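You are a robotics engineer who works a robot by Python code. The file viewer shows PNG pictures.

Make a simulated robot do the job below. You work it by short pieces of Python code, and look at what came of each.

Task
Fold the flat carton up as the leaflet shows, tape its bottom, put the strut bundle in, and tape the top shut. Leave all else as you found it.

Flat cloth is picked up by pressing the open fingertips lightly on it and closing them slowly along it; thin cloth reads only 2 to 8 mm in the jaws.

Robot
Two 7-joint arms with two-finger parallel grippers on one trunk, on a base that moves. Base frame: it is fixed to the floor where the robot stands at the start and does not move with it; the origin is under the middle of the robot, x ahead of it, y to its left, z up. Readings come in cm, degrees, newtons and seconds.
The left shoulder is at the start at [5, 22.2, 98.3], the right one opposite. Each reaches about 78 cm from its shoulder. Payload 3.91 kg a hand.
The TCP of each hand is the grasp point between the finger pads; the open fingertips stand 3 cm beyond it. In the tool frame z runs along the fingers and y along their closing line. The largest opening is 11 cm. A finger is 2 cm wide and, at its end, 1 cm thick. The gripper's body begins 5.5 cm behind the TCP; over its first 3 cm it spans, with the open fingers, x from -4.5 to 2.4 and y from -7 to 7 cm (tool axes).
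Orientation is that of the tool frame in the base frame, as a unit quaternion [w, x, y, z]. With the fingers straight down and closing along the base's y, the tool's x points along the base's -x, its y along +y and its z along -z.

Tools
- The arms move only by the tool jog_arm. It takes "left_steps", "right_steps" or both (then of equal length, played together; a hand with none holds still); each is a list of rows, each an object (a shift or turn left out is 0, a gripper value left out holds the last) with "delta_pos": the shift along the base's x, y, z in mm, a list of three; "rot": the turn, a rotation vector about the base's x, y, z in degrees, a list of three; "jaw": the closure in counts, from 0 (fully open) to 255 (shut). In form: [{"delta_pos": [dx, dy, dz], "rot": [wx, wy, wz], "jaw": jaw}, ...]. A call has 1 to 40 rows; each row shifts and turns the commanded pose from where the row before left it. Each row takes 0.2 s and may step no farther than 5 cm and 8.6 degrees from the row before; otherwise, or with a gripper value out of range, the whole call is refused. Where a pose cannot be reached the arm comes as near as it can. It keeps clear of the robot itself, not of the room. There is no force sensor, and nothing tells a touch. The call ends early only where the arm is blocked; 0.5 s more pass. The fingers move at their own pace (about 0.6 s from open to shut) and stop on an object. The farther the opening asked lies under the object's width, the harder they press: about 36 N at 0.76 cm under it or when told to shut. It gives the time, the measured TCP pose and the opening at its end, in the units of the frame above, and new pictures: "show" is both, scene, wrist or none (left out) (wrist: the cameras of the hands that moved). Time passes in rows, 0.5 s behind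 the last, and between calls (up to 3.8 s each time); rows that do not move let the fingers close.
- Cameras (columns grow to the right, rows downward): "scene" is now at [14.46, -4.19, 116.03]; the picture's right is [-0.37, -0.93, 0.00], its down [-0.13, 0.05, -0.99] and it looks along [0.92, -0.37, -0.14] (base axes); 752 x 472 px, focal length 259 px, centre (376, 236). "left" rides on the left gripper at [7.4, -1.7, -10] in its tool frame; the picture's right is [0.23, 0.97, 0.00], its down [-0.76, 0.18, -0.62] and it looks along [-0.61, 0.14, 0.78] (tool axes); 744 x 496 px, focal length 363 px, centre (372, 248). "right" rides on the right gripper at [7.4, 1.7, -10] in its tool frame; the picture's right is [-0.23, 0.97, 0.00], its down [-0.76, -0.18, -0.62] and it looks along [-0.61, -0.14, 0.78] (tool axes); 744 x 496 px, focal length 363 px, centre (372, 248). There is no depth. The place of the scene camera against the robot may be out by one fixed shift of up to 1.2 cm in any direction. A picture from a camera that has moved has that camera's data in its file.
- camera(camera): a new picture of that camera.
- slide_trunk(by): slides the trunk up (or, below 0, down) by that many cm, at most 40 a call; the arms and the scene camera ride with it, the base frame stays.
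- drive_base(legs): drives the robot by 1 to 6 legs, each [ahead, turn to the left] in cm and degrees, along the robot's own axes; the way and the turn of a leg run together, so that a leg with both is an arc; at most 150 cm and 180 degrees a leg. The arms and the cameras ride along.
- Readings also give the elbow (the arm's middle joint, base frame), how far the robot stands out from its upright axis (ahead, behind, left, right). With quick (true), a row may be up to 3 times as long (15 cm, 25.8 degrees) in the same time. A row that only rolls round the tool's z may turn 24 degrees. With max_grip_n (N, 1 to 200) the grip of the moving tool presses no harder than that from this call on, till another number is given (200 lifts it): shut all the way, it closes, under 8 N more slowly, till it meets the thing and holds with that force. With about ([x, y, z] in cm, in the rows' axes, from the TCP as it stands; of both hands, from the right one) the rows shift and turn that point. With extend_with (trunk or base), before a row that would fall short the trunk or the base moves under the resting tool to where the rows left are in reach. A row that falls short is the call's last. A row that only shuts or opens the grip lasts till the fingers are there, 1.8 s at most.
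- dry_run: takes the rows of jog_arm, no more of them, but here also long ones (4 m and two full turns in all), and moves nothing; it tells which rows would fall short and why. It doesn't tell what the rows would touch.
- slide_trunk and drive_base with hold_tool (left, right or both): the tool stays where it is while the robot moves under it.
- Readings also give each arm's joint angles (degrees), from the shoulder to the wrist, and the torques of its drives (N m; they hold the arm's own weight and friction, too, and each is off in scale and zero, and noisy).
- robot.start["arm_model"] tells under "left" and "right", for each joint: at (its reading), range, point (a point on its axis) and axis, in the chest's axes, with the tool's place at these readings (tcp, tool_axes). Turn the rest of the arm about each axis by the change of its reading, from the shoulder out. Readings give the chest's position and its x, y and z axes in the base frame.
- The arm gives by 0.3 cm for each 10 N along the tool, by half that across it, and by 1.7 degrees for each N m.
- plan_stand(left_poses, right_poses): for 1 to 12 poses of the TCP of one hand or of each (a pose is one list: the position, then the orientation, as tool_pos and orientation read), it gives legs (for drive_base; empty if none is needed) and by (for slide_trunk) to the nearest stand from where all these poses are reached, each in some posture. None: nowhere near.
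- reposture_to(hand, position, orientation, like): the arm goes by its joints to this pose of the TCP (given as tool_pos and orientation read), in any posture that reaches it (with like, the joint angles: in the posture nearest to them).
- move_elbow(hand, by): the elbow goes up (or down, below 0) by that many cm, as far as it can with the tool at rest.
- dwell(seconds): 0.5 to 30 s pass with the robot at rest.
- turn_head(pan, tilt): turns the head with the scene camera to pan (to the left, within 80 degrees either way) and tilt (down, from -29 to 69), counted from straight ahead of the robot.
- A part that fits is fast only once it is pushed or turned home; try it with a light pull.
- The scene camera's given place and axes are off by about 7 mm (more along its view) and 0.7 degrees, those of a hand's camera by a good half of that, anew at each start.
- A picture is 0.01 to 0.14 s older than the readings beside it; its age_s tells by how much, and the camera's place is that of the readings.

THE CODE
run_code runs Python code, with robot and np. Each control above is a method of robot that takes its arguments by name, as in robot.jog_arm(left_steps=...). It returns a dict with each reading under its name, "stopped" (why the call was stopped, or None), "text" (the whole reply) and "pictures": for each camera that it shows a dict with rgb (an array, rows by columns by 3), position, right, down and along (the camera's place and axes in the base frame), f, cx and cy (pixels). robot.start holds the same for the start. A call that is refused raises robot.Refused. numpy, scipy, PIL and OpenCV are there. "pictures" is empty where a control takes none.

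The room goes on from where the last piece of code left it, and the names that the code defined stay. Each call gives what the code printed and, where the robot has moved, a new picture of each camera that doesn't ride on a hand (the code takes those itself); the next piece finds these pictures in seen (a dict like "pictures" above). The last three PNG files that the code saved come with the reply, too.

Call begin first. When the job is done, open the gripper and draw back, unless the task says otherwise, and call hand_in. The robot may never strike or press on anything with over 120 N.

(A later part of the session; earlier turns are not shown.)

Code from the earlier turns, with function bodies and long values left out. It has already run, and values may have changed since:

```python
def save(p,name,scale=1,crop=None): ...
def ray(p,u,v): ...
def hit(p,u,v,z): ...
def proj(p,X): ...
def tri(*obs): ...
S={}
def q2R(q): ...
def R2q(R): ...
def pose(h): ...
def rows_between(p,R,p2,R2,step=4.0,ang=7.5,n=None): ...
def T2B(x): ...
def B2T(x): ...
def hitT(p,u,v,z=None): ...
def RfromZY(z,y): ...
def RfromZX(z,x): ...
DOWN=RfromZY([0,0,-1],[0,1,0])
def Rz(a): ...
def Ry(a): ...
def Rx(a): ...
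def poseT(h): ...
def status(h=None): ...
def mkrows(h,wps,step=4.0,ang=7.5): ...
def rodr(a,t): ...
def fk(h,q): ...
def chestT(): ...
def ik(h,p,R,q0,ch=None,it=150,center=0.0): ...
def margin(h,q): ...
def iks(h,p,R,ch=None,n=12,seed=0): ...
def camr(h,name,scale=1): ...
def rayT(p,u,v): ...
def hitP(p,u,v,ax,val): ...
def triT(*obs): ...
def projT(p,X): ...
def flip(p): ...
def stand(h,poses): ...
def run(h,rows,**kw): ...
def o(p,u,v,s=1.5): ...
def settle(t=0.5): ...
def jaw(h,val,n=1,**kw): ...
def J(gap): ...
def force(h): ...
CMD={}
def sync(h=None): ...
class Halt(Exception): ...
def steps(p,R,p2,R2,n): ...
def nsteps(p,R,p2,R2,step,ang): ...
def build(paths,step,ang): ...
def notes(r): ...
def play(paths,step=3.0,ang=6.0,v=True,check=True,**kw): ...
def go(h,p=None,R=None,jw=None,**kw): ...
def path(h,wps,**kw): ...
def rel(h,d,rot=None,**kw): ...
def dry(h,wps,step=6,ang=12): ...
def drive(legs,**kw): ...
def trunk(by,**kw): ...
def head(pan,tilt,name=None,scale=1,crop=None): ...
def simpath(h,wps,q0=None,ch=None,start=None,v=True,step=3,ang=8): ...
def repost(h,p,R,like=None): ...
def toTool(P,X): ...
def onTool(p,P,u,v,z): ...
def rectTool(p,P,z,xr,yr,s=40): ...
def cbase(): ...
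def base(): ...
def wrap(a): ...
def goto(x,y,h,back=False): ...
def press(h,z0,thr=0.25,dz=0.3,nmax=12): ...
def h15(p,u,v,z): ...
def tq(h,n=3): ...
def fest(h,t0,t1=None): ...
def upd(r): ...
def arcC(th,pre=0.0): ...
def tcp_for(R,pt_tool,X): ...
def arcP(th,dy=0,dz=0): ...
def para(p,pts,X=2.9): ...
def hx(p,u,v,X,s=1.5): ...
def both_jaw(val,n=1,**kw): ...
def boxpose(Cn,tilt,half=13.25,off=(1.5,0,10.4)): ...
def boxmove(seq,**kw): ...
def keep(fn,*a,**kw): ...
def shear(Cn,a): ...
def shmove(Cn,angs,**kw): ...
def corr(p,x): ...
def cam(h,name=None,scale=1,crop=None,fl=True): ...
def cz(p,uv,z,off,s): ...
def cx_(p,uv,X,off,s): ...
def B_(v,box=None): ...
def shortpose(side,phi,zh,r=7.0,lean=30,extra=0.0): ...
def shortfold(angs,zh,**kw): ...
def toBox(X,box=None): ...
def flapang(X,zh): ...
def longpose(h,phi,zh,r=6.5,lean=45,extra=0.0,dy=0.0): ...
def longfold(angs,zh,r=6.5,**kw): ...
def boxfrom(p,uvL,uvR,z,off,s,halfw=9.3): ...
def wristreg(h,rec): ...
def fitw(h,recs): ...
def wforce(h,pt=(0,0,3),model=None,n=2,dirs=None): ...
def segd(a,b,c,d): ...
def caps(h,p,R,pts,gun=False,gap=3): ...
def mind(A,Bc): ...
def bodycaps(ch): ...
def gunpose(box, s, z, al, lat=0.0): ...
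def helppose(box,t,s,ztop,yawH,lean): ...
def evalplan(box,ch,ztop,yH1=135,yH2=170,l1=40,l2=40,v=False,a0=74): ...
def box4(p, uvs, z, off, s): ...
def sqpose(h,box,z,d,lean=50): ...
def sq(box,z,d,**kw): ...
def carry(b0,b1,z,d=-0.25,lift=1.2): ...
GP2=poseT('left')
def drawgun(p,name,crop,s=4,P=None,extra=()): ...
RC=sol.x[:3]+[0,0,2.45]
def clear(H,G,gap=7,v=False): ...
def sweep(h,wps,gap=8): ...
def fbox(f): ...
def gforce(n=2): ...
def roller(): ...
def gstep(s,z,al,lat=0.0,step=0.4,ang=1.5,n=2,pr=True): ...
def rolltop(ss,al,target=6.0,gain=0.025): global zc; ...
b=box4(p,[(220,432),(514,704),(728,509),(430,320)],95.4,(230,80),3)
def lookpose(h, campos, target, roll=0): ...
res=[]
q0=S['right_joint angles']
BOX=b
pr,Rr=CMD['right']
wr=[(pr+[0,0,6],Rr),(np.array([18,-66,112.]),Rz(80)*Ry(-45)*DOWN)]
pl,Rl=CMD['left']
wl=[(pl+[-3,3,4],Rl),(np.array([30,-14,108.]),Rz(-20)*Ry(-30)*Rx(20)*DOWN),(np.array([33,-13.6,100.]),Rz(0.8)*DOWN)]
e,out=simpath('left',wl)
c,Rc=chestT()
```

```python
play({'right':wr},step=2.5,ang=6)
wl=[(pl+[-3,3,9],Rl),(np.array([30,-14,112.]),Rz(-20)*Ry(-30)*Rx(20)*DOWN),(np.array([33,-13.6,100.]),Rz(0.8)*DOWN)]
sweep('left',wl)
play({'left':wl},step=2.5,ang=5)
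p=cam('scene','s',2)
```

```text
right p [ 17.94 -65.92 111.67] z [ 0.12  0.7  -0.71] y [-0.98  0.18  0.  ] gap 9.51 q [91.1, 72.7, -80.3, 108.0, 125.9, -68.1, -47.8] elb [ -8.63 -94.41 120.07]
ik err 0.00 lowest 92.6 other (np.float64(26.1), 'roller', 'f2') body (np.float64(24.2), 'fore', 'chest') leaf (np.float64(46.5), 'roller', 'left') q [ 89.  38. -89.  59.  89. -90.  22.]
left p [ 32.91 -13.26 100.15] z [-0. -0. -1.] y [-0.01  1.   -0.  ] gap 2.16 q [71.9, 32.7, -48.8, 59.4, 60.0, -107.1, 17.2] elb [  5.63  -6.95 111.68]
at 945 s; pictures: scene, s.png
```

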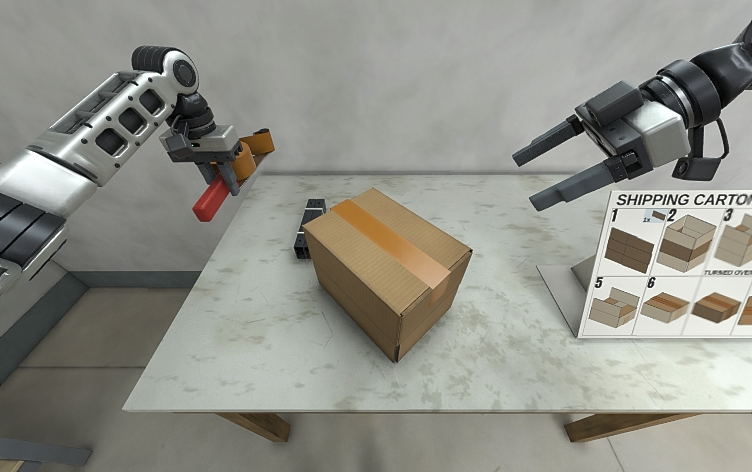

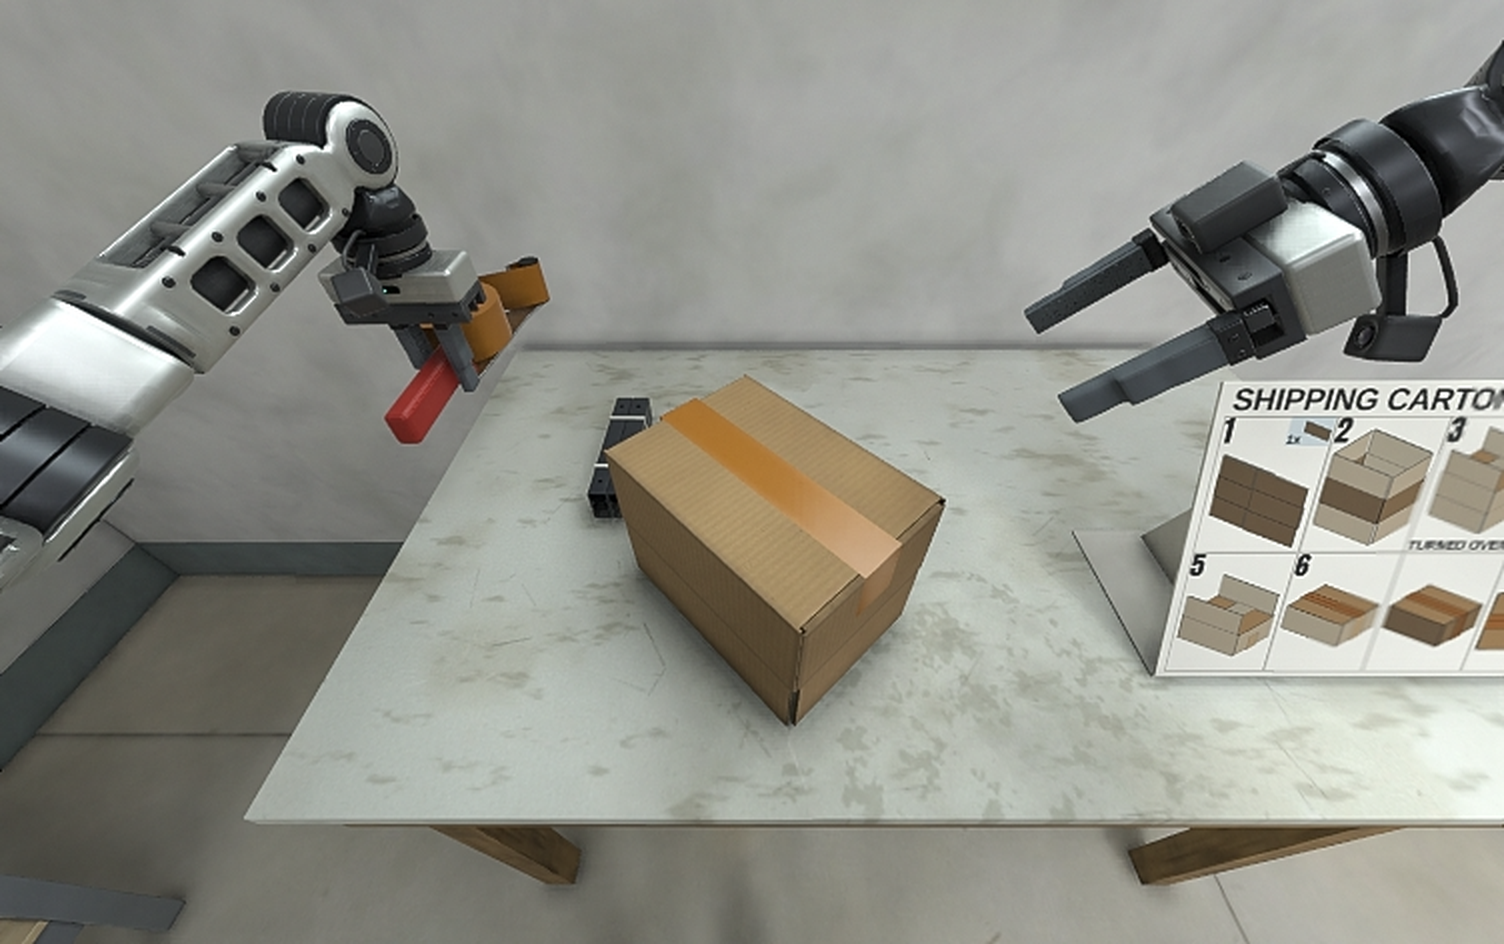

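```python
rel('right',[0,0,6],v=False)
cl=CMD['left']
trunk(-14,hold_tool='right'); status()
go('left',[36.6,-13.7,82.5],Rz(0.8)*DOWN,step=1.5)
t0=tq('left')
for z in [80.6,80.0,79.7,79.5,79.4]:
    go('left',[36.6,-13.7,z],Rz(0.8)*DOWN,step=0.5,v=False); settle(); print(z,poseT('left')[0],np.round(np.array(S['left_joint torques'])-t0,2))
p=cam('scene','s',3,(150,100,450,380))
```

```text
base T -24.3 -44.1 head -0.1 chest z 104.7
left p [ 32.86 -13.3   86.3 ] z [-0. -0. -1.] y [-0.01  1.   -0.  ] gap 2.16 q [71.5, 32.4, -48.3, 59.1, 59.4, -107.2, 17.0] elb [ 5.62 -7.07 97.73]
right p [ 17.8  -66.03 117.79] z [ 0.12  0.7  -0.71] y [-0.98  0.18  0.  ] gap 9.51 q [111.7, 56.8, -67.2, 85.6, 131.5, -94.9, -31.8] elb [ -3.16 -90.23 112.24]
left p [ 36.72 -13.71  82.56] z [-0. -0. -1.] y [-0.01  1.   -0.  ] gap 2.16 q [74.8, 23.2, -50.9, 38.2, 55.4, -97.8, 8.4] elb [  7.87 -11.71  98.74]
80.6 [ 36.6  -13.57  80.34] [ 0.2   0.12  0.1  -0.13 -0.01  0.    0.  ]
80.0 [ 36.61 -13.6   79.98] [ 0.34  0.4  -0.18  0.06  0.   -0.06  0.02]
79.7 [ 36.7  -13.72  79.56] [ 0.08  0.14 -0.67 -0.06 -0.01 -0.09  0.01]
79.5 [ 36.64 -13.64  79.47] [-1.86  0.08 -0.86 -0.57  0.2  -0.4   0.05]
79.4 [ 36.63 -13.64  79.46] [-2.62  0.14 -0.73 -1.11  0.18 -0.33 -0.02]
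at 957 s; pictures: scene, s.png
```

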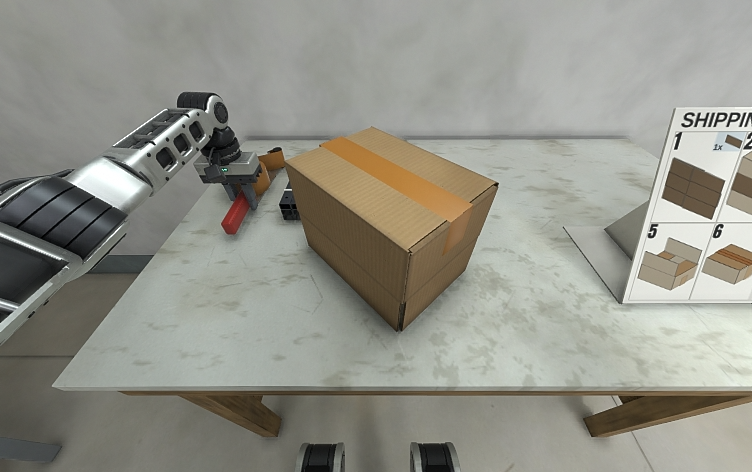

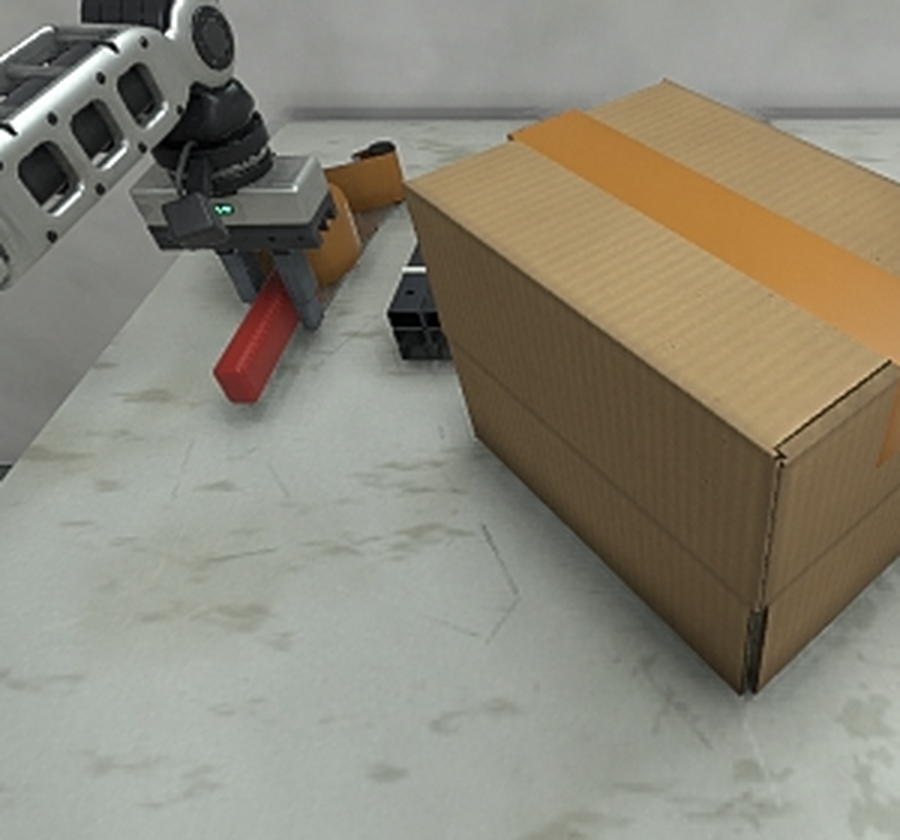

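```python
go('left',[36.6,-13.7,79.48],Rz(0.8)*DOWN,v=False); settle()
GP3=poseT('left'); pk=cam('left','l0')
jaw('left',J(7)); GUNHELD=False; settle()
pk2=cam('left','l1')
go('left',[36.0,-13.7,94],Rz(0.8)*DOWN,step=1.5)
q0=S['left_joint angles']
for cp in [(-16,26,100),(-12,28,104),(-8,30,102),(-20,24,96)]:
  for tg in [(0,13,90),(8,18,88),(6,20,92)]:
   for roll in (0,45,90,135,180,-135,-90,-45):
    P=lookpose('left',B_(cp),B_(tg),roll)
    q,e,pts=ik('left',*P,q0,it=60,center=0.3)
    if e<0.3: print(cp,tg,roll,np.round(P[0],1),np.round(toBox(P[0]),1),np.round(P[1].apply([0,0,1]),2),np.round(q))
```

```text
left p [ 36.28 -13.65  93.92] z [ 0.  0. -1.] y [-0.01  1.    0.  ] gap 6.98 q [85.6, 23.0, -48.1, 39.1, 54.5, -110.4, 8.6] elb [  8.88 -11.46 103.63]
(-16, 26, 100) (0, 13, 90) 45 [ 30.8 -27.5  94.8] [-7.2 18.7 94.8] [-0.25 -0.96  0.15] [  63.   18.  -19.   30.  125. -110.   55.]
(-16, 26, 100) (0, 13, 90) 180 [ 30.8 -27.2  94.2] [-7.4 18.9 94.2] [-0.15 -0.45 -0.88] [ 89.  30. -73.  57. 109. -98. -59.]
(-16, 26, 100) (0, 13, 90) -135 [ 31.1 -27.2  94.3] [-7.2 19.1 94.3] [ 0.32 -0.44 -0.83] [ 76.  43. -59.  89.  86. -78. -77.]
(-16, 26, 100) (0, 13, 90) -90 [ 31.3 -27.3  94.4] [-7.1 19.2 94.4] [ 0.63 -0.59 -0.5 ] [  65.   56.  -59.  105.   78.  -43. -107.]
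(-16, 26, 100) (8, 18, 88) 45 [ 34.8 -26.6  94.9] [-5.2 22.2 94.9] [ 0.11 -0.98  0.16] [ 52.  16.  -2.  46. 111. -92.  61.]
(-16, 26, 100) (8, 18, 88) 180 [ 34.8 -26.4  94.3] [-5.4 22.4 94.3] [ 0.02 -0.48 -0.88] [ 86.  29. -65.  53.  99. -93. -43.]
(-16, 26, 100) (8, 18, 88) -135 [ 35.  -26.3  94.4] [-5.3 22.6 94.4] [ 0.46 -0.31 -0.83] [ 78.  40. -62.  85.  75. -76. -57.]
(-16, 26, 100) (8, 18, 88) -90 [ 35.2 -26.3  94.5] [-5.2 22.7 94.5] [ 0.8  -0.33 -0.49] [ 70.  51. -65. 104.  48. -48. -72.]
(-16, 26, 100) (8, 18, 88) -45 [ 35.2 -26.4  94.8] [-5.1 22.7 94.8] [ 0.84 -0.54 -0.06] [ 68.  58. -78. 102. -15. -11. -47.]
(-16, 26, 100) (6, 20, 92) 180 [ 35.6 -26.6  95.5] [-4.7 22.8 95.5] [ 0.09 -0.56 -0.82] [ 83.  30. -59.  54.  98. -91. -41.]
(-16, 26, 100) (6, 20, 92) -135 [ 35.8 -26.5  95.6] [-4.6 23.1 95.6] [ 0.52 -0.36 -0.78] [ 76.  40. -57.  86.  73. -73. -54.]
(-16, 26, 100) (6, 20, 92) -90 [ 36.  -26.5  95.8] [-4.5 23.2 95.8] [ 0.84 -0.33 -0.42] [ 69.  51. -65. 104.  43. -46. -63.]
(-16, 26, 100) (6, 20, 92) -45 [ 36.  -26.5  96. ] [-4.4 23.2 96. ] [ 0.87 -0.49  0.02] [ 65.  56. -75. 102. -30. -15. -31.]
(-12, 28, 104) (0, 13, 90) 180 [ 32.8 -27.5  96.3] [-5.9 20.2 96.3] [-0.22 -0.25 -0.94] [  97.   16.  -83.   35.  105. -108.  -77.]
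(-12, 28, 104) (0, 13, 90) -135 [ 33.1 -27.6  96.4] [-5.6 20.3 96.4] [ 0.25 -0.35 -0.9 ] [ 87.  37. -68.  77.  90. -85. -93.]
(-12, 28, 104) (0, 13, 90) -90 [ 33.2 -27.7  96.5] [-5.4 20.3 96.5] [ 0.51 -0.61 -0.6 ] [  69.   48.  -53.   93.   88.  -59. -130.]
(-12, 28, 104) (8, 18, 88) 45 [ 37.1 -27.7  96.9] [-2.8 23.2 96.9] [-0.03 -1.   -0.01] [  80.   13.   -6.    4.   96. -104.   49.]
(-12, 28, 104) (8, 18, 88) 180 [ 37.1 -27.4  96.4] [-3.1 23.4 96.4] [-0.09 -0.32 -0.94] [  98.    3.  -59.    5.   79. -105.  -70.]
(-12, 28, 104) (8, 18, 88) -135 [ 37.4 -27.3  96.5] [-3.  23.7 96.5] [ 0.37 -0.22 -0.9 ] [ 89.  31. -70.  70.  79. -82. -70.]
(-12, 28, 104) (8, 18, 88) -90 [ 37.5 -27.4  96.6] [-2.8 23.7 96.6] [ 0.72 -0.35 -0.6 ] [ 77.  44. -65.  93.  62. -56. -93.]
(-12, 28, 104) (6, 20, 92) 45 [ 37.8 -28.1  97.7] [-2.1 23.4 97.7] [ 0.02 -1.    0.06] [  77.   13.   -2.   10.   98. -101.   50.]
(-12, 28, 104) (6, 20, 92) 180 [ 37.7 -27.7  97.2] [-2.4 23.6 97.2] [-0.06 -0.39 -0.92] [  98.    4.  -55.    6.   79. -103.  -67.]
(-12, 28, 104) (6, 20, 92) -135 [ 38.  -27.7  97.2] [-2.3 23.9 97.2] [ 0.4  -0.27 -0.88] [ 88.  31. -67.  70.  78. -81. -68.]
(-12, 28, 104) (6, 20, 92) -90 [ 38.1 -27.7  97.4] [-2.1 24.  97.4] [ 0.75 -0.36 -0.56] [ 77.  44. -65.  93.  60. -53. -88.]
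(-8, 30, 102) (0, 13, 90) -135 [ 34.8 -29.   95. ] [-3.4 20.6 95. ] [ 0.14 -0.45 -0.88] [  85.   30.  -64.   63.   94.  -87. -113.]
(-8, 30, 102) (0, 13, 90) -90 [ 34.9 -29.2  95.2] [-3.2 20.6 95.2] [ 0.34 -0.75 -0.57] [  64.   37.  -42.   77.   95.  -70. -153.]
(-8, 30, 102) (8, 18, 88) -135 [ 39.8 -29.4  94.6] [ 0.2 24.1 94.6] [ 0.33 -0.29 -0.9 ] [ 86.  24. -66.  57.  79. -81. -87.]
(-8, 30, 102) (8, 18, 88) -90 [ 39.9 -29.5  94.7] [ 0.4 24.1 94.7] [ 0.65 -0.48 -0.59] [  75.   39.  -64.   82.   74.  -51. -113.]
(-8, 30, 102) (6, 20, 92) -135 [ 40.1 -29.9  95.4] [ 0.8 23.9 95.4] [ 0.34 -0.36 -0.87] [ 85.  24. -62.  57.  80. -80. -86.]
(-8, 30, 102) (6, 20, 92) -90 [ 40.2 -30.   95.6] [ 1.  24.  95.6] [ 0.67 -0.51 -0.54] [  74.   39.  -63.   82.   75.  -48. -111.]
(-20, 24, 96) (0, 13, 90) 90 [ 28.7 -26.4  92.9] [-9.5 17.9 92.9] [-0.4  -0.92 -0.03] [  72.   23.  -57.   25.  146. -115.    2.]
(-20, 24, 96) (0, 13, 90) 135 [ 28.7 -26.3  92.7] [-9.5 17.9 92.7] [-0.38 -0.79 -0.49] [  75.   28.  -55.   42.  122. -109.  -28.]
(-20, 24, 96) (0, 13, 90) 180 [ 28.9 -26.2  92.5] [-9.5 18.1 92.5] [-0.03 -0.63 -0.78] [ 74.  41. -57.  73. 106. -90. -48.]
(-20, 24, 96) (0, 13, 90) -135 [ 29.1 -26.2  92.5] [-9.4 18.3 92.5] [ 0.43 -0.53 -0.73] [ 61.  50. -47. 100.  82. -69. -65.]
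(-20, 24, 96) (0, 13, 90) -90 [ 29.3 -26.2  92.7] [-9.2 18.4 92.7] [ 0.75 -0.55 -0.37] [ 60.  64. -64. 114.  56. -28. -76.]
(-20, 24, 96) (0, 13, 90) -45 [ 29.3 -26.2  93. ] [-9.2 18.4 93. ] [ 0.73 -0.68  0.09] [ 20.  44. -21. 107. -72.  18.  -9.]
(-20, 24, 96) (8, 18, 88) 45 [ 32.1 -25.1  92.9] [-8.1 21.3 92.9] [ 0.19 -0.93  0.32] [ 40.  14.   7.  59. 115. -88.  58.]
(-20, 24, 96) (8, 18, 88) 90 [ 32.  -25.1  92.7] [-8.2 21.2 92.7] [-0.12 -0.99 -0.04] [  60.   23.  -19.   37.  117. -104.   14.]
(-20, 24, 96) (8, 18, 88) 135 [ 32.  -25.   92.5] [-8.3 21.2 92.5] [-0.14 -0.86 -0.5 ] [  70.   30.  -44.   46.  113. -100.  -18.]
(-20, 24, 96) (8, 18, 88) 180 [ 32.1 -24.9  92.3] [-8.3 21.4 92.3] [ 0.14 -0.6  -0.79] [ 72.  40. -52.  73.  97. -84. -35.]
(-20, 24, 96) (8, 18, 88) -135 [ 32.3 -24.8  92.3] [-8.2 21.6 92.3] [ 0.56 -0.37 -0.74] [ 65.  48. -53.  99.  69. -68. -47.]
(-20, 24, 96) (8, 18, 88) -90 [ 32.5 -24.7  92.5] [-8.1 21.8 92.5] [ 0.87 -0.31 -0.38] [ 61.  58. -65. 113.  30. -42. -49.]
(-20, 24, 96) (8, 18, 88) -45 [ 32.5 -24.8  92.8] [-8.1 21.7 92.8] [ 0.89 -0.44  0.08] [ 58.  60. -76. 108. -52. -25. -12.]
(-20, 24, 96) (6, 20, 92) 0 [ 33.1 -24.8  94.4] [-7.7 22.2 94.4] [ 0.62 -0.62  0.48] [ 23.   3.  13.  85. 110. -54.  99.]
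(-20, 24, 96) (6, 20, 92) 90 [ 32.7 -25.   94.2] [-7.8 21.8 94.2] [-0.06 -1.    0.06] [  59.   21.  -12.   38.  116. -102.   12.]
(-20, 24, 96) (6, 20, 92) 135 [ 32.7 -25.   94. ] [-7.8 21.8 94. ] [-0.06 -0.91 -0.41] [ 67.  30. -35.  49. 112. -97. -18.]
(-20, 24, 96) (6, 20, 92) 180 [ 32.9 -24.8  93.8] [-7.8 22.  93.8] [ 0.23 -0.67 -0.71] [ 67.  41. -45.  75.  96. -81. -34.]
(-20, 24, 96) (6, 20, 92) -135 [ 33.1 -24.7  93.8] [-7.8 22.3 93.8] [ 0.63 -0.41 -0.66] [ 62.  49. -49. 100.  67. -64. -43.]
(-20, 24, 96) (6, 20, 92) -90 [ 33.3 -24.6  94. ] [-7.7 22.4 94. ] [ 0.91 -0.29 -0.29] [ 61.  57. -64. 113.  21. -41. -37.]
(-20, 24, 96) (6, 20, 92) -45 [ 33.3 -24.7  94.3] [-7.7 22.4 94.3] [ 0.91 -0.38  0.18] [ 60.  58. -79. 107. -56. -33.  -4.]
at 962 s; pictures: scene, l0.png, l1.png
```

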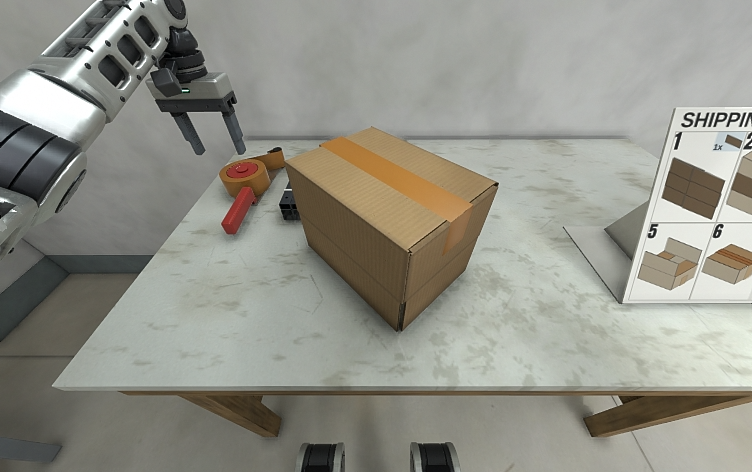

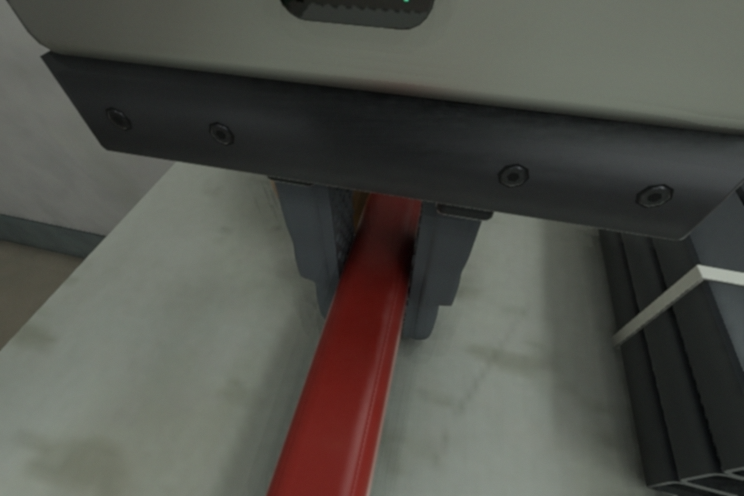

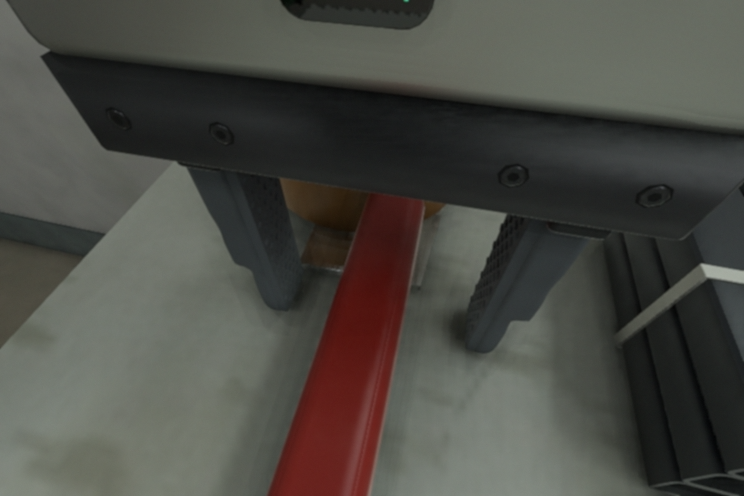

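```python
P=lookpose('left',B_((-15,27,100)),B_((8,18,88)),180)
for v in [(0,4.5,3),(0,-4.5,3),(-4.5,7,-5.5),(-4.5,-7,-5.5),(2.4,7,-5.5),(2.4,-7,-5.5)]: print(np.round(toBox(P[0]+P[1].apply(v)),1))
go('left',*P,step=1.5,ang=5)
pl_=cam('left','l',2)
```

```text
[-1.7 25.9 90.9]
[-5.6 17.9 92.3]
[  0.2  29.4 100. ]
[ -5.8  17.  102.2]
[-5.5 31.6 96.9]
[-11.6  19.2  99.1]
left p [ 35.84 -26.51  93.97] z [-0.01 -0.48 -0.88] y [ 0.95  0.28 -0.16] gap 6.98 q [80.2, 19.6, -41.7, 44.3, 77.6, -104.0, -50.0] elb [  9.3  -13.11 101.24]
at 966 s; pictures: scene, l.png
```

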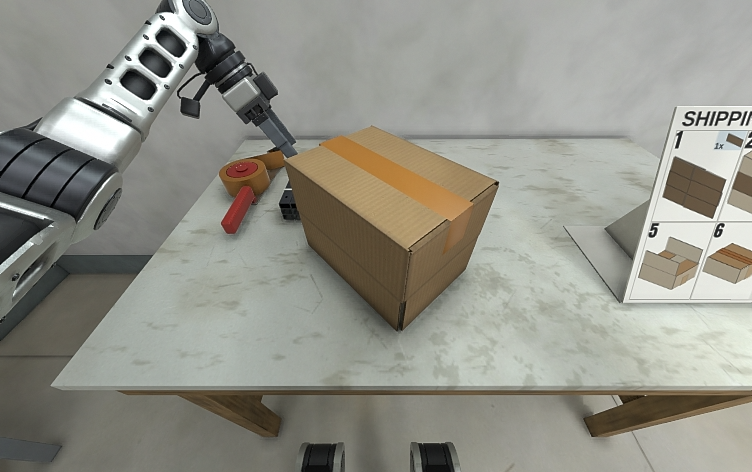

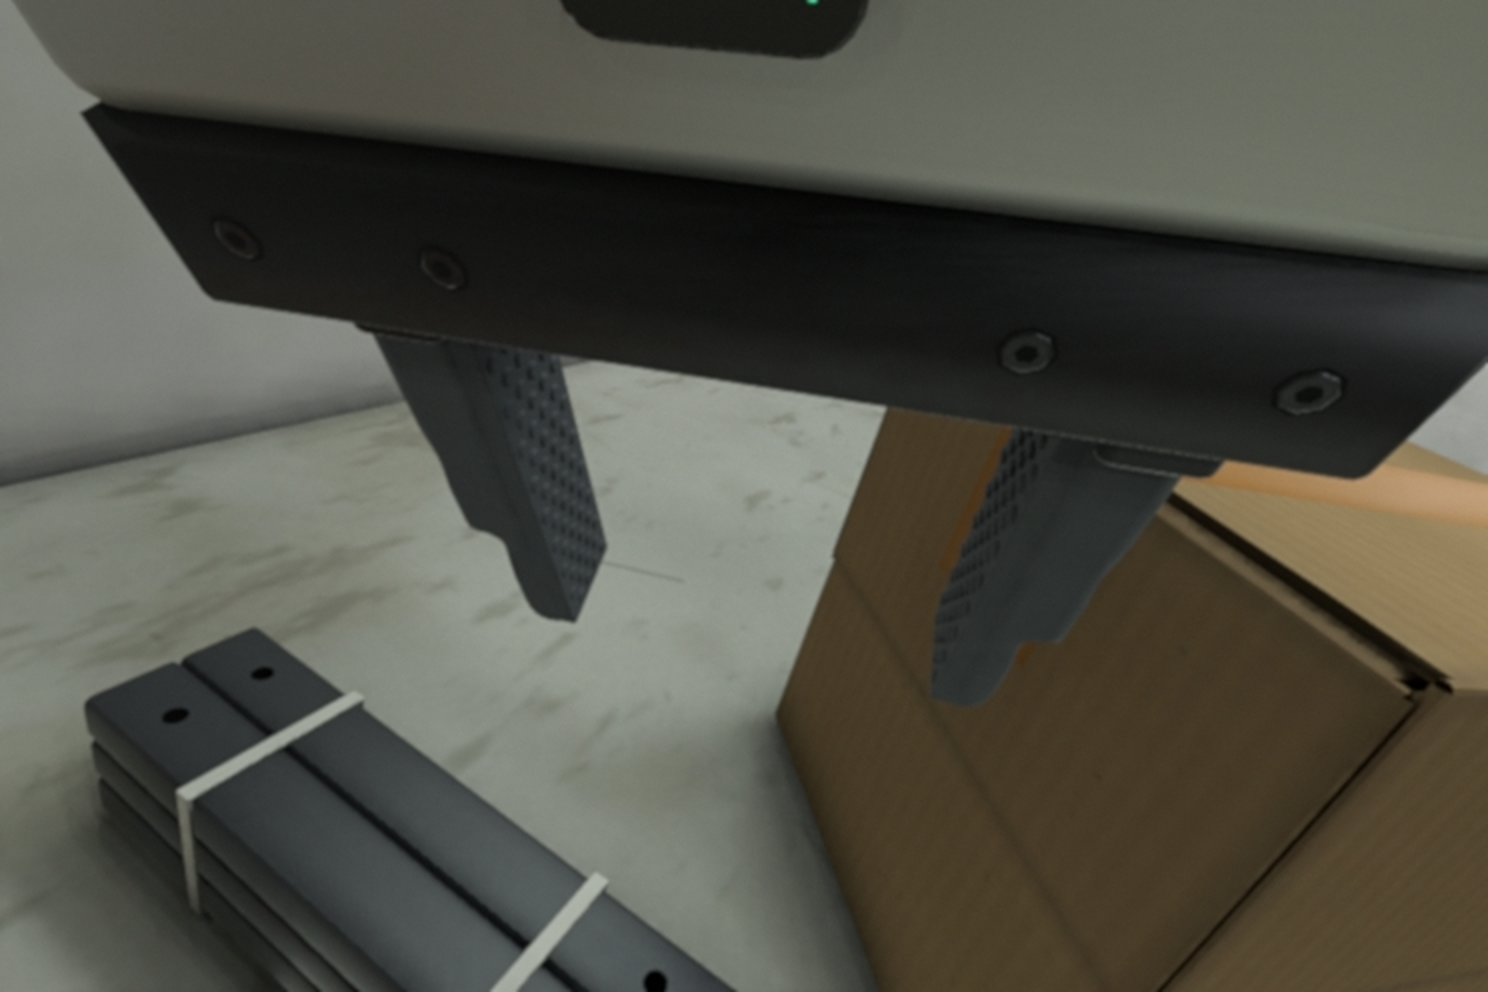

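```python
go('left',P[0]+[0,1,2],P[1],jw=J(0.8),step=0.6,v=False); settle(1.0)
pl_=cam('left','l',2)
```

```text
at 969 s; pictures: scene, l.png
```

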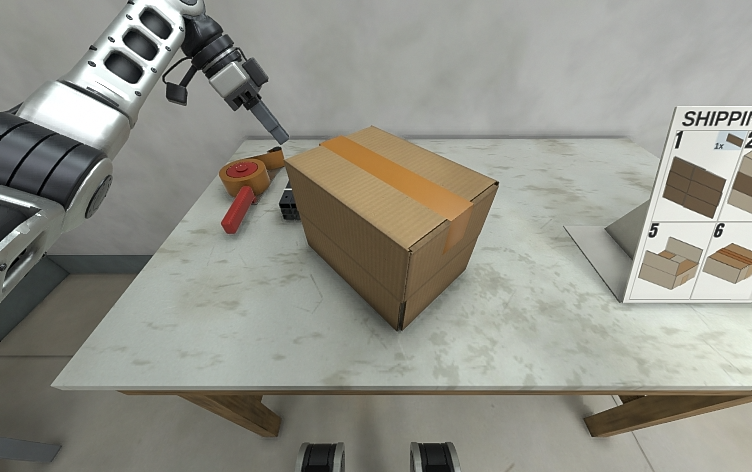

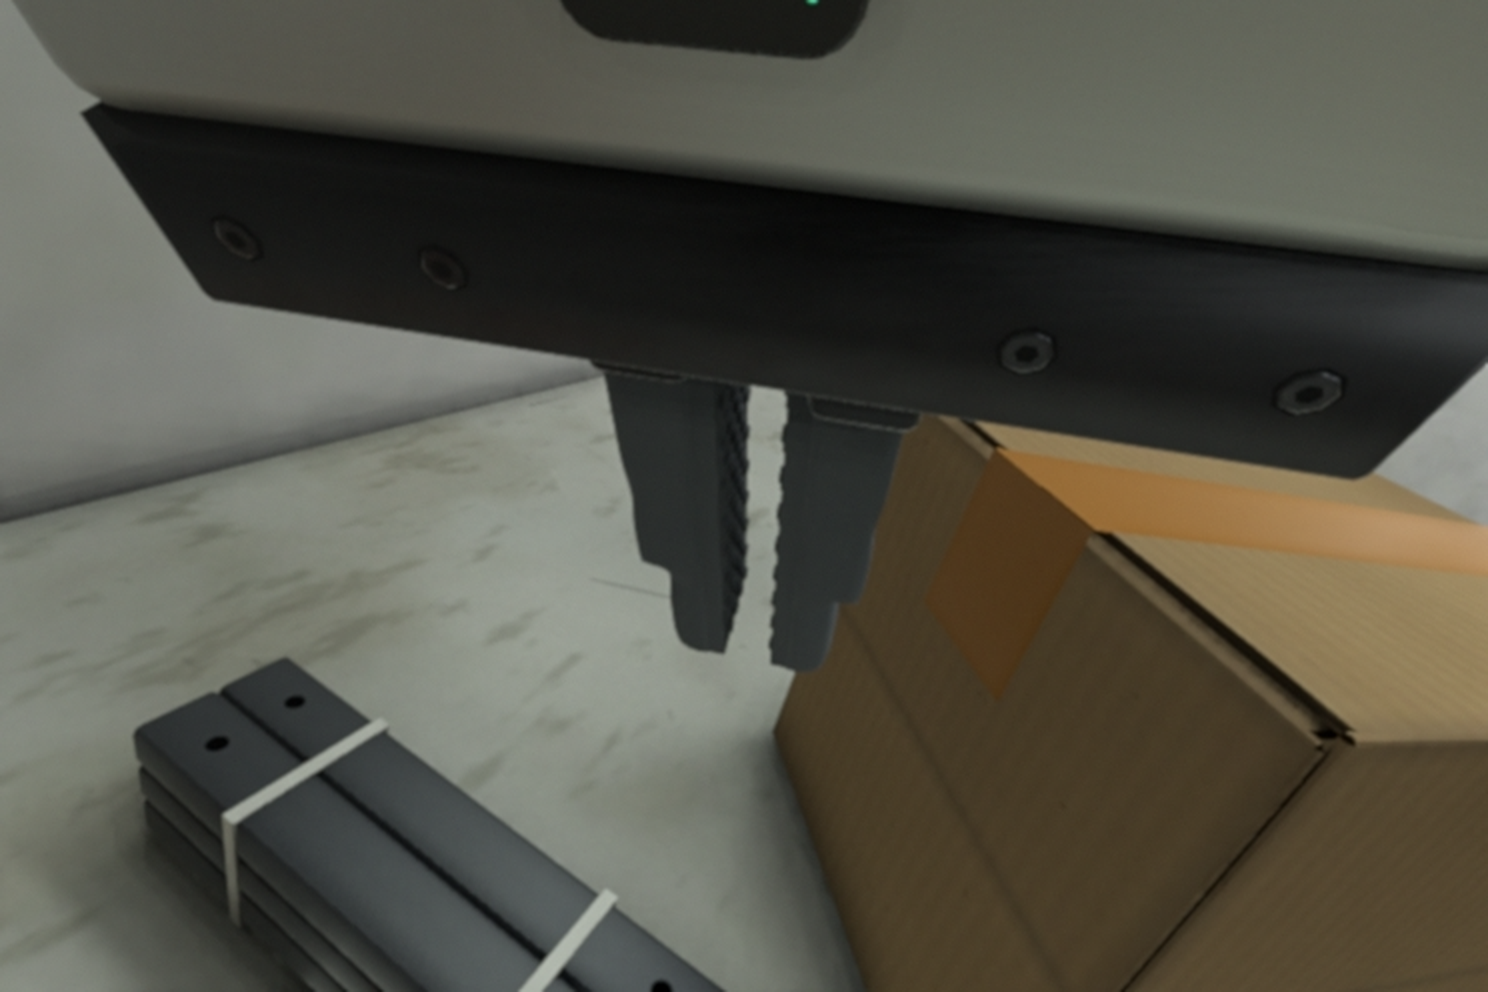

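```python
def hitBox(p,u,v,ax,val,box=None):
    o_,d=rayT(p,u,v); a=toBox(o_,box); dd=toBox(o_+d,box)-a; return a+dd*(val-a[ax])/dd[ax]
for uv in [(998,449),(1097,533),(997,700),(927,597)]: print(np.round(hitBox(pl_,uv[0]/2,uv[1]/2,1,13.25),1))
ps=cam('scene','s',5,(380,160,520,340))
print(ps['position'])
```

```text
[ 2.  13.3 95.3]
[-2.8 13.2 95.3]
[-2.6 13.2 89.3]
[ 2.1 13.2 89.5]
[126.62 -46.29 115.31]
at 969 s; pictures: s.png
```

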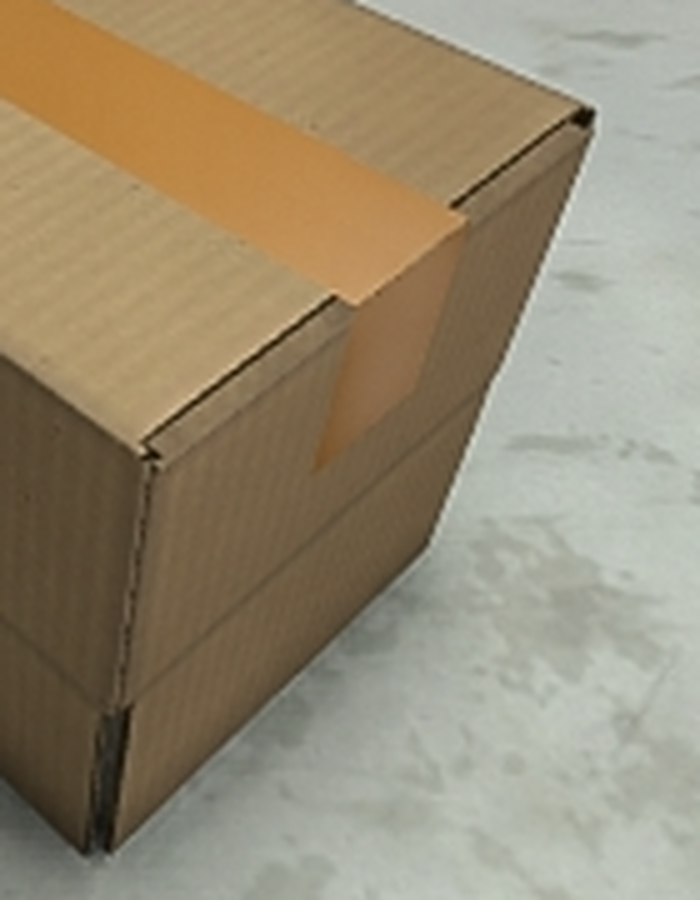

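```python
for uv in [(355,305),(315,472),(467,216),(413,388)]: print(np.round(hitBox(ps,380+uv[0]/5,160+uv[1]/5,1,-13.25),1))
def chest_at(x,y,h,z):
    c,Rc=chestT(); x0,y0,h0=cbase()
    return np.array([x,y,z]),Rz(h-h0).as_matrix()@Rc
print(chestT(), cbase())
# flip poses: contact line along box X at axis point; theta about table Y
def flippose(h,C,theta,lean,d,camdown=True):
    s=1 if h=='left' else -1
    R0=Rz(-90*s)*Ry(-lean)*DOWN      # camera underneath at theta=0
    R=Ry(theta)*R0
    a=np.radians(90-lean)            # angle off the wall normal
    tip=np.array(C,float)+[0,s*(13.35+d),0]
    return tip-R.apply([-0.9*np.sign(a) if abs(a)>1e-6 else 0,0,2.95]),R
for bx in (-24,-18):
 for cz_ in (105,112,118):
  ch=chest_at(bx,-36,0,cz_)
  for sg in (1,-1):
    res=[]
    for h in('left','right'):
        s=1 if h=='left' else -1
        q=np.array([60,50,-60,100,90*s,-70,-30*s]) if h=='left' else np.array([60,50,-60,100,110,-70,-40]); 
        out=[];w=0
        for th,z,lean in [(0,88,65),(0,96,80),(30,96,90),(60,96,90),(90,96,90),(120,96,90),(150,96,90),(180,96,100),(180,84,112)]:
            P=flippose(h,[17,-36,z],th*sg,lean,-0.3); q,e,pts=ik(h,*P,q,ch,it=60,center=0.3); w=max(w,e); out.append(np.round(q))
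        res.append((round(w,1),out[0],out[4],out[-1]))
    print(bx,cz_,sg); print('  ',res[0]); print('  ',res[1])
```

```text
[ -2.4 -13.2  95.6]
[ -2.2 -13.2  89.6]
[  2.  -13.2  95.8]
[  2.2 -13.2  89.7]
(array([-24.34, -44.01, 104.6 ]), array([[ 1.,  0.,  0.],
       [-0.,  1.,  0.],
       [ 0.,  0.,  1.]])) (np.float64(-24.335853475347673), np.float64(-44.00527167995226), np.float64(-0.06547204218903865))
-24 105 1
   (np.float64(0.0), array([ 30.,  54., -27., 106., 118., -71., -63.]), array([ 21.,  32.,  -0., 104., 121., -82.,  33.]), array([ 21.,  46., -20., 101., 114., -75., 111.]))
   (np.float64(0.0), array([ 30.,  54., -28., 106., 118., -71., -63.]), array([ 21.,  32.,  -0., 104., 121., -82.,  33.]), array([ 21.,  46., -20., 101., 114., -75., 111.]))
-24 105 -1
   (np.float64(14.1), array([ 30.,  54., -27., 106., 118., -71., -63.]), array([  21.,   23.,    6.,  104.,  114.,  -90., -144.]), array([ 108.,   57., -142.,  101.,    8.,   46., -121.]))
   (np.float64(14.1), array([ 30.,  54., -28., 106., 118., -71., -63.]), array([  21.,   23.,    6.,  104.,  114.,  -90., -144.]), array([ 108.,   57., -142.,  101.,    8.,   47., -122.]))
-24 112 1
   (np.float64(0.0), array([ 24.,  51., -29., 100., 115., -69., -73.]), array([ 15.,  31.,  -3.,  98., 120., -83.,  20.]), array([ 16.,  41., -20.,  93., 109., -76., 101.]))
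   (np.float64(0.0), array([ 24.,  51., -30., 100., 116., -69., -73.]), array([ 15.,  31.,  -3.,  98., 120., -83.,  20.]), array([ 16.,  41., -20.,  93., 109., -76., 101.]))
-24 112 -1
   (np.float64(33.4), array([ 24.,  51., -29., 100., 115., -69., -73.]), array([  15.,   21.,    6.,   98.,  111.,  -93., -155.]), array([  -9.,    9.,   11.,  113.,   87., -115., -172.]))
   (np.float64(33.4), array([ 24.,  51., -30., 100., 116., -69., -73.]), array([  15.,   21.,    6.,   98.,  111.,  -93., -155.]), array([ -11.,   24.,    1.,  114.,   94., -100., -172.]))
-24 118 1
   (np.float64(0.0), array([ 20.,  46., -31.,  92., 113., -69., -81.]), array([ 12.,  29.,  -6.,  90., 119., -85.,  10.]), array([ 14.,  36., -21.,  84., 106., -76.,  92.]))
   (np.float64(0.0), array([ 20.,  46., -31.,  93., 113., -69., -82.]), array([ 12.,  29.,  -6.,  90., 119., -85.,  10.]), array([ 14.,  36., -21.,  84., 106., -76.,  92.]))
-24 118 -1
   (np.float64(41.4), array([ 20.,  46., -31.,  92., 113., -69., -81.]), array([  12.,   19.,    5.,   90.,  109.,  -95., -166.]), array([ -19.,    7.,   12.,  107.,   86., -115., -172.]))
   (np.float64(41.4), array([ 20.,  46., -31.,  93., 113., -69., -82.]), array([  12.,   19.,    5.,   90.,  109.,  -95., -166.]), array([ -19.,    7.,   11.,  107.,   86., -115., -172.]))
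-18 105 1
   (np.float64(0.0), array([ 17.,  64., -22., 119., 122., -63., -64.]), array([  9.,  33.,   7., 117., 123., -81.,  35.]), array([  6.,  51., -12., 115., 114., -71., 113.]))
   (np.float64(0.0), array([ 18.,  65., -24., 119., 123., -62., -64.]), array([  9.,  33.,   7., 117., 123., -81.,  35.]), array([  6.,  51., -12., 115., 114., -71., 113.]))
-18 105 -1
   (np.float64(18.7), array([ 17.,  64., -22., 119., 122., -63., -64.]), array([  10.,   24.,   12.,  117.,  117.,  -89., -140.]), array([  11.,   16.,    8.,  132.,   89., -115., -172.]))
   (np.float64(18.6), array([ 18.,  65., -24., 119., 123., -62., -64.]), array([  10.,   24.,   12.,  117.,  117.,  -89., -140.]), array([  11.,   16.,    8.,  132.,   89., -115., -172.]))
-18 112 1
   (np.float64(0.0), array([ 12.,  60., -26., 113., 119., -61., -74.]), array([  2.,  33.,   3., 111., 122., -81.,  22.]), array([  2.,  45., -14., 107., 110., -72., 102.]))
   (np.float64(0.0), array([ 12.,  61., -27., 113., 119., -60., -74.]), array([  2.,  33.,   3., 111., 122., -81.,  22.]), array([  2.,  45., -14., 107., 110., -72., 102.]))
-18 112 -1
   (np.float64(15.7), array([ 12.,  60., -26., 113., 119., -61., -74.]), array([   3.,   21.,   11.,  111.,  113.,  -92., -153.]), array([  97.,   60., -144.,  107.,   10.,   40., -136.]))
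   (np.float64(15.7), array([ 12.,  61., -27., 113., 119., -60., -74.]), array([   3.,   21.,   11.,  111.,  113.,  -92., -153.]), array([  97.,   60., -144.,  107.,   10.,   40., -136.]))
-18 118 1
   (np.float64(0.0), array([  8.,  54., -28., 106., 116., -61., -82.]), array([ -1.,  32.,  -1., 104., 121., -82.,  10.]), array([  1.,  40., -16.,  97., 107., -73.,  93.]))
   (np.float64(0.0), array([  9.,  55., -29., 106., 116., -61., -82.]), array([ -1.,  32.,  -1., 104., 121., -82.,  10.]), array([  1.,  40., -16.,  97., 107., -73.,  93.]))
-18 118 -1
   (np.float64(19.5), array([  8.,  54., -28., 106., 116., -61., -82.]), array([  -0.,   19.,   10.,  104.,  111.,  -94., -164.]), array([  87.,   53., -143.,   97.,   20.,   43., -149.]))
   (np.float64(19.8), array([  9.,  55., -29., 106., 116., -61., -82.]), array([  -0.,   19.,   10.,  104.,  111.,  -94., -164.]), array([  86.,   54., -142.,   97.,   19.,   43., -148.]))
at 969 s; pictures: none, as the robot has not moved
```

```python
ps=cam('scene','s',3,(260,100,520,350))
B1={'c':np.array([17.,-38.]),'yaw':0.0}
QS={'left':np.array([50,45,-45,90,100,-75,-40.]),'right':np.array([50,50,-45,100,110,-75,-50.])}
for (x,y,h) in [(-24,-44,0),(-24,-40,-12),(-24,-38,-20),(-20,-40,0),(-20,-40,-10),(-24,-44,-20)]:
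  for z in (108,114):
    ch=chest_at(x,y,h,z); o_=[]
    for lean in (35,50):
        w=[]
        for hh in('left','right'):
            q=QS[hh]; ww=0; mm=999
            for f in (0,0.33,0.66,1):
                b={'c':BOX['c']+(B1['c']-BOX['c'])*f,'yaw':BOX['yaw']*(1-f)}
                q,e,pts=ik(hh,*sqpose(hh,b,90,0.5,lean),q,ch,it=60,center=0.3); ww=max(ww,e); mm=min(mm,margin(hh,q).min())
            w.append((round(ww,1),round(mm)))
        o_.append((lean,w))
    print(x,y,h,z,o_)
```

```text
-24 -44 0 108 [(35, [(np.float64(16.1), 0), (np.float64(0.8), 0)]), (50, [(np.float64(15.2), 0), (np.float64(2.9), 0)])]
-24 -44 0 114 [(35, [(np.float64(15.1), 0), (np.float64(0.0), 0)]), (50, [(np.float64(13.6), 0), (np.float64(1.1), 0)])]
-24 -40 -12 108 [(35, [(np.float64(0.0), 9), (np.float64(0.0), 8)]), (50, [(np.float64(1.0), 0), (np.float64(0.0), 3)])]
-24 -40 -12 114 [(35, [(np.float64(0.0), 13), (np.float64(0.0), 9)]), (50, [(np.float64(17.5), 0), (np.float64(0.0), 7)])]
-24 -38 -20 108 [(35, [(np.float64(0.0), 13), (np.float64(0.0), 15)]), (50, [(np.float64(0.0), 5), (np.float64(0.0), 10)])]
-24 -38 -20 114 [(35, [(np.float64(0.0), 17), (np.float64(0.0), 17)]), (50, [(np.float64(0.0), 6), (np.float64(0.0), 14)])]
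-20 -40 0 108 [(35, [(np.float64(0.0), 8), (np.float64(3.8), 0)]), (50, [(np.float64(1.4), 0), (np.float64(5.2), 0)])]
-20 -40 0 114 [(35, [(np.float64(0.0), 12), (np.float64(3.1), 0)]), (50, [(np.float64(17.3), 0), (np.float64(3.3), 0)])]
-20 -40 -10 108 [(35, [(np.float64(0.0), 14), (np.float64(0.9), 0)]), (50, [(np.float64(0.0), 6), (np.float64(2.6), 0)])]
-20 -40 -10 114 [(35, [(np.float64(0.0), 18), (np.float64(0.2), 0)]), (50, [(np.float64(0.0), 8), (np.float64(0.8), 0)])]
-24 -44 -20 108 [(35, [(np.float64(0.0), 12), (np.float64(0.0), 15)]), (50, [(np.float64(0.0), 2), (np.float64(0.0), 9)])]
-24 -44 -20 114 [(35, [(np.float64(0.0), 15), (np.float64(0.0), 17)]), (50, [(np.float64(0.0), 4), (np.float64(0.0), 13)])]
at 969 s; pictures: s.png
```

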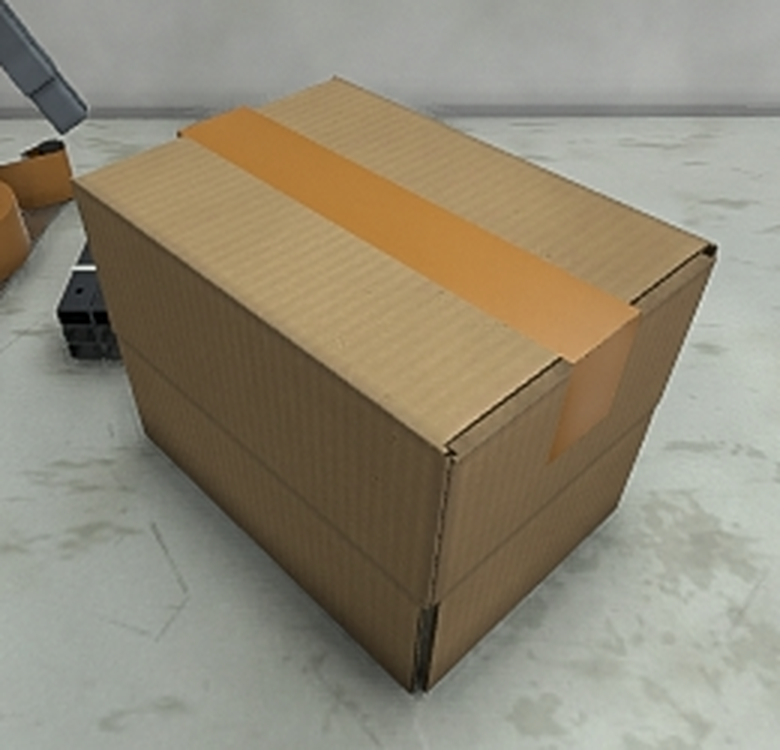

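```python
go('left',[27,-20,102],Rz(-100)*Ry(-35)*DOWN,jw=J(8),step=1.5,ang=5)
trunk(9.5)
drive([[0,-22]])
status()
p=head(20,45,'s',3,(230,100,520,400))
```

```text
left p [ 27.09 -19.87 101.7 ] z [-0.1  -0.56 -0.82] y [ 0.98 -0.17 -0.  ] gap 7.95 q [86.2, 42.6, -55.4, 65.8, 109.5, -107.8, -67.0] elb [  4.12  -2.89 104.6 ]
base T -24.2 -43.9 head -0.1 chest z 114.7
base T -24.2 -44.0 head -22.1 chest z 114.7
left p [ 32.44 -40.96 111.28] z [-0.3  -0.48 -0.82] y [ 0.85 -0.53 -0.  ] gap 7.95 q [86.0, 42.4, -54.9, 65.8, 109.1, -108.0, -67.0] elb [ 17.14 -16.62 114.02]
right p [  6.58 -80.32 127.27] z [ 0.37  0.6  -0.71] y [-0.85  0.53  0.  ] gap 9.51 q [111.6, 57.0, -67.7, 85.9, 131.5, -94.5, -32.1] elb [-22.01 -95.06 122.07]
at 977 s; pictures: scene, s.png
```

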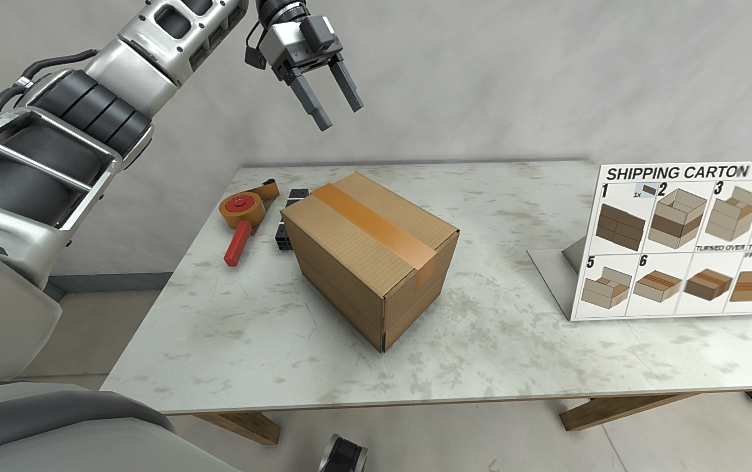

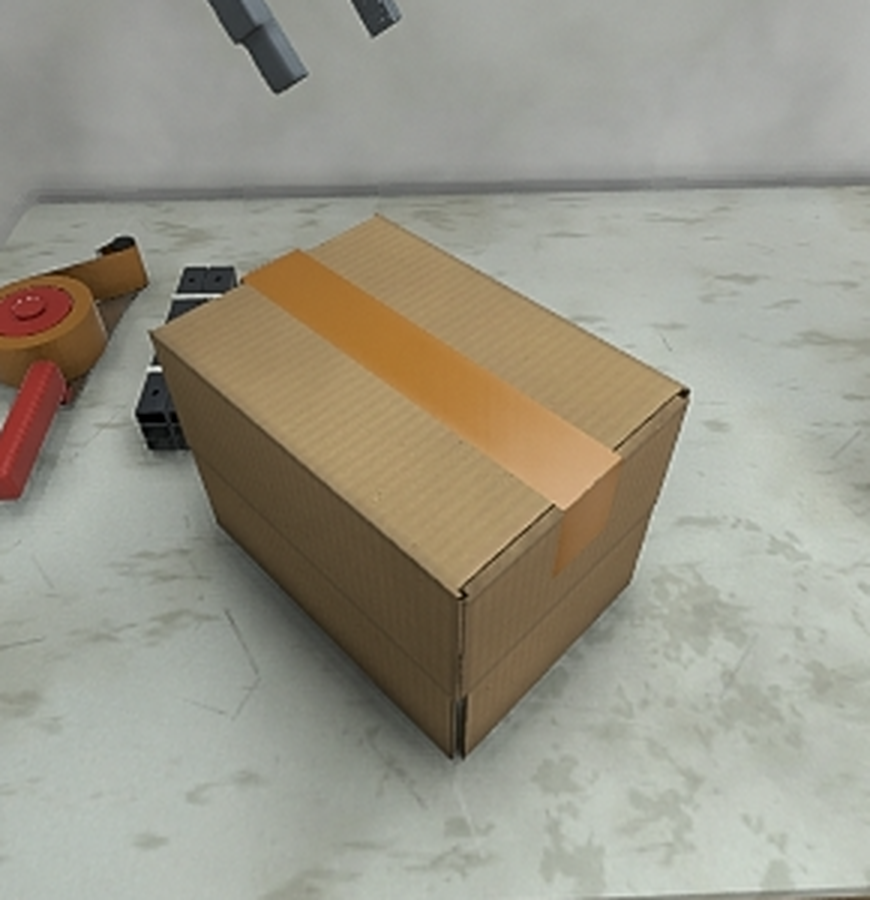

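```python
b=box4(p,[(149,332),(459,594),(687,390),(379,213)],95.4,(230,100),3)
BOX=b
LEAN=42
def sqpose(h,box,z,d,lean=None):
    lean=LEAN if lean is None else lean
    s=1 if h=='left' else -1; R=Rz(box['yaw']-90*s)*Ry(-lean)*DOWN
    return B_([0,s*(13.35+d),z],box)-R.apply([-0.9,0,2.95]),R
W={h:[sqpose(h,BOX,103,2.5)+(J(8),),sqpose(h,BOX,90,2.0)] for h in CMD}
for h in W: sweep(h,W[h])
play(W,step=2,ang=5)
p=cam('scene','s',3,(180,80,560,400))
```

```text
[ 21.9  -45.37  95.4 ] yaw -47.5 -47.2  L 25.64 W 18.35
ik err 0.00 lowest 88.8 other (np.float64(32.8), 'up', 'up') body (np.float64(25.7), 'fore', 'chest') leaf (np.float64(42.3), 'f1', 'left') q [  74.   41.  -72.   39.  115. -105. -115.]
ik err 0.00 lowest 88.8 other (np.float64(24.3), 'f1', 'f2') body (np.float64(12.2), 'body', 'chest') leaf (np.float64(21.4), 'body', 'left') q [ 59.  41. -79. 129.  51. -58.  24.]
left p [ 35.11 -32.99  91.54] z [-0.49 -0.46 -0.74] y [ 0.68 -0.73  0.  ] gap 7.95 q [73.5, 41.6, -73.4, 39.6, 115.4, -103.5, -115.7] elb [ 16.84 -17.03 108.97]
right p [  8.71 -57.46  91.65] z [ 0.49  0.45 -0.74] y [-0.67  0.74 -0.  ] gap 7.99 q [78.1, 40.5, -98.9, 128.8, 48.7, -46.4, 36.4] elb [-13.24 -91.81 109.97]
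at 982 s; pictures: scene, s.png
```

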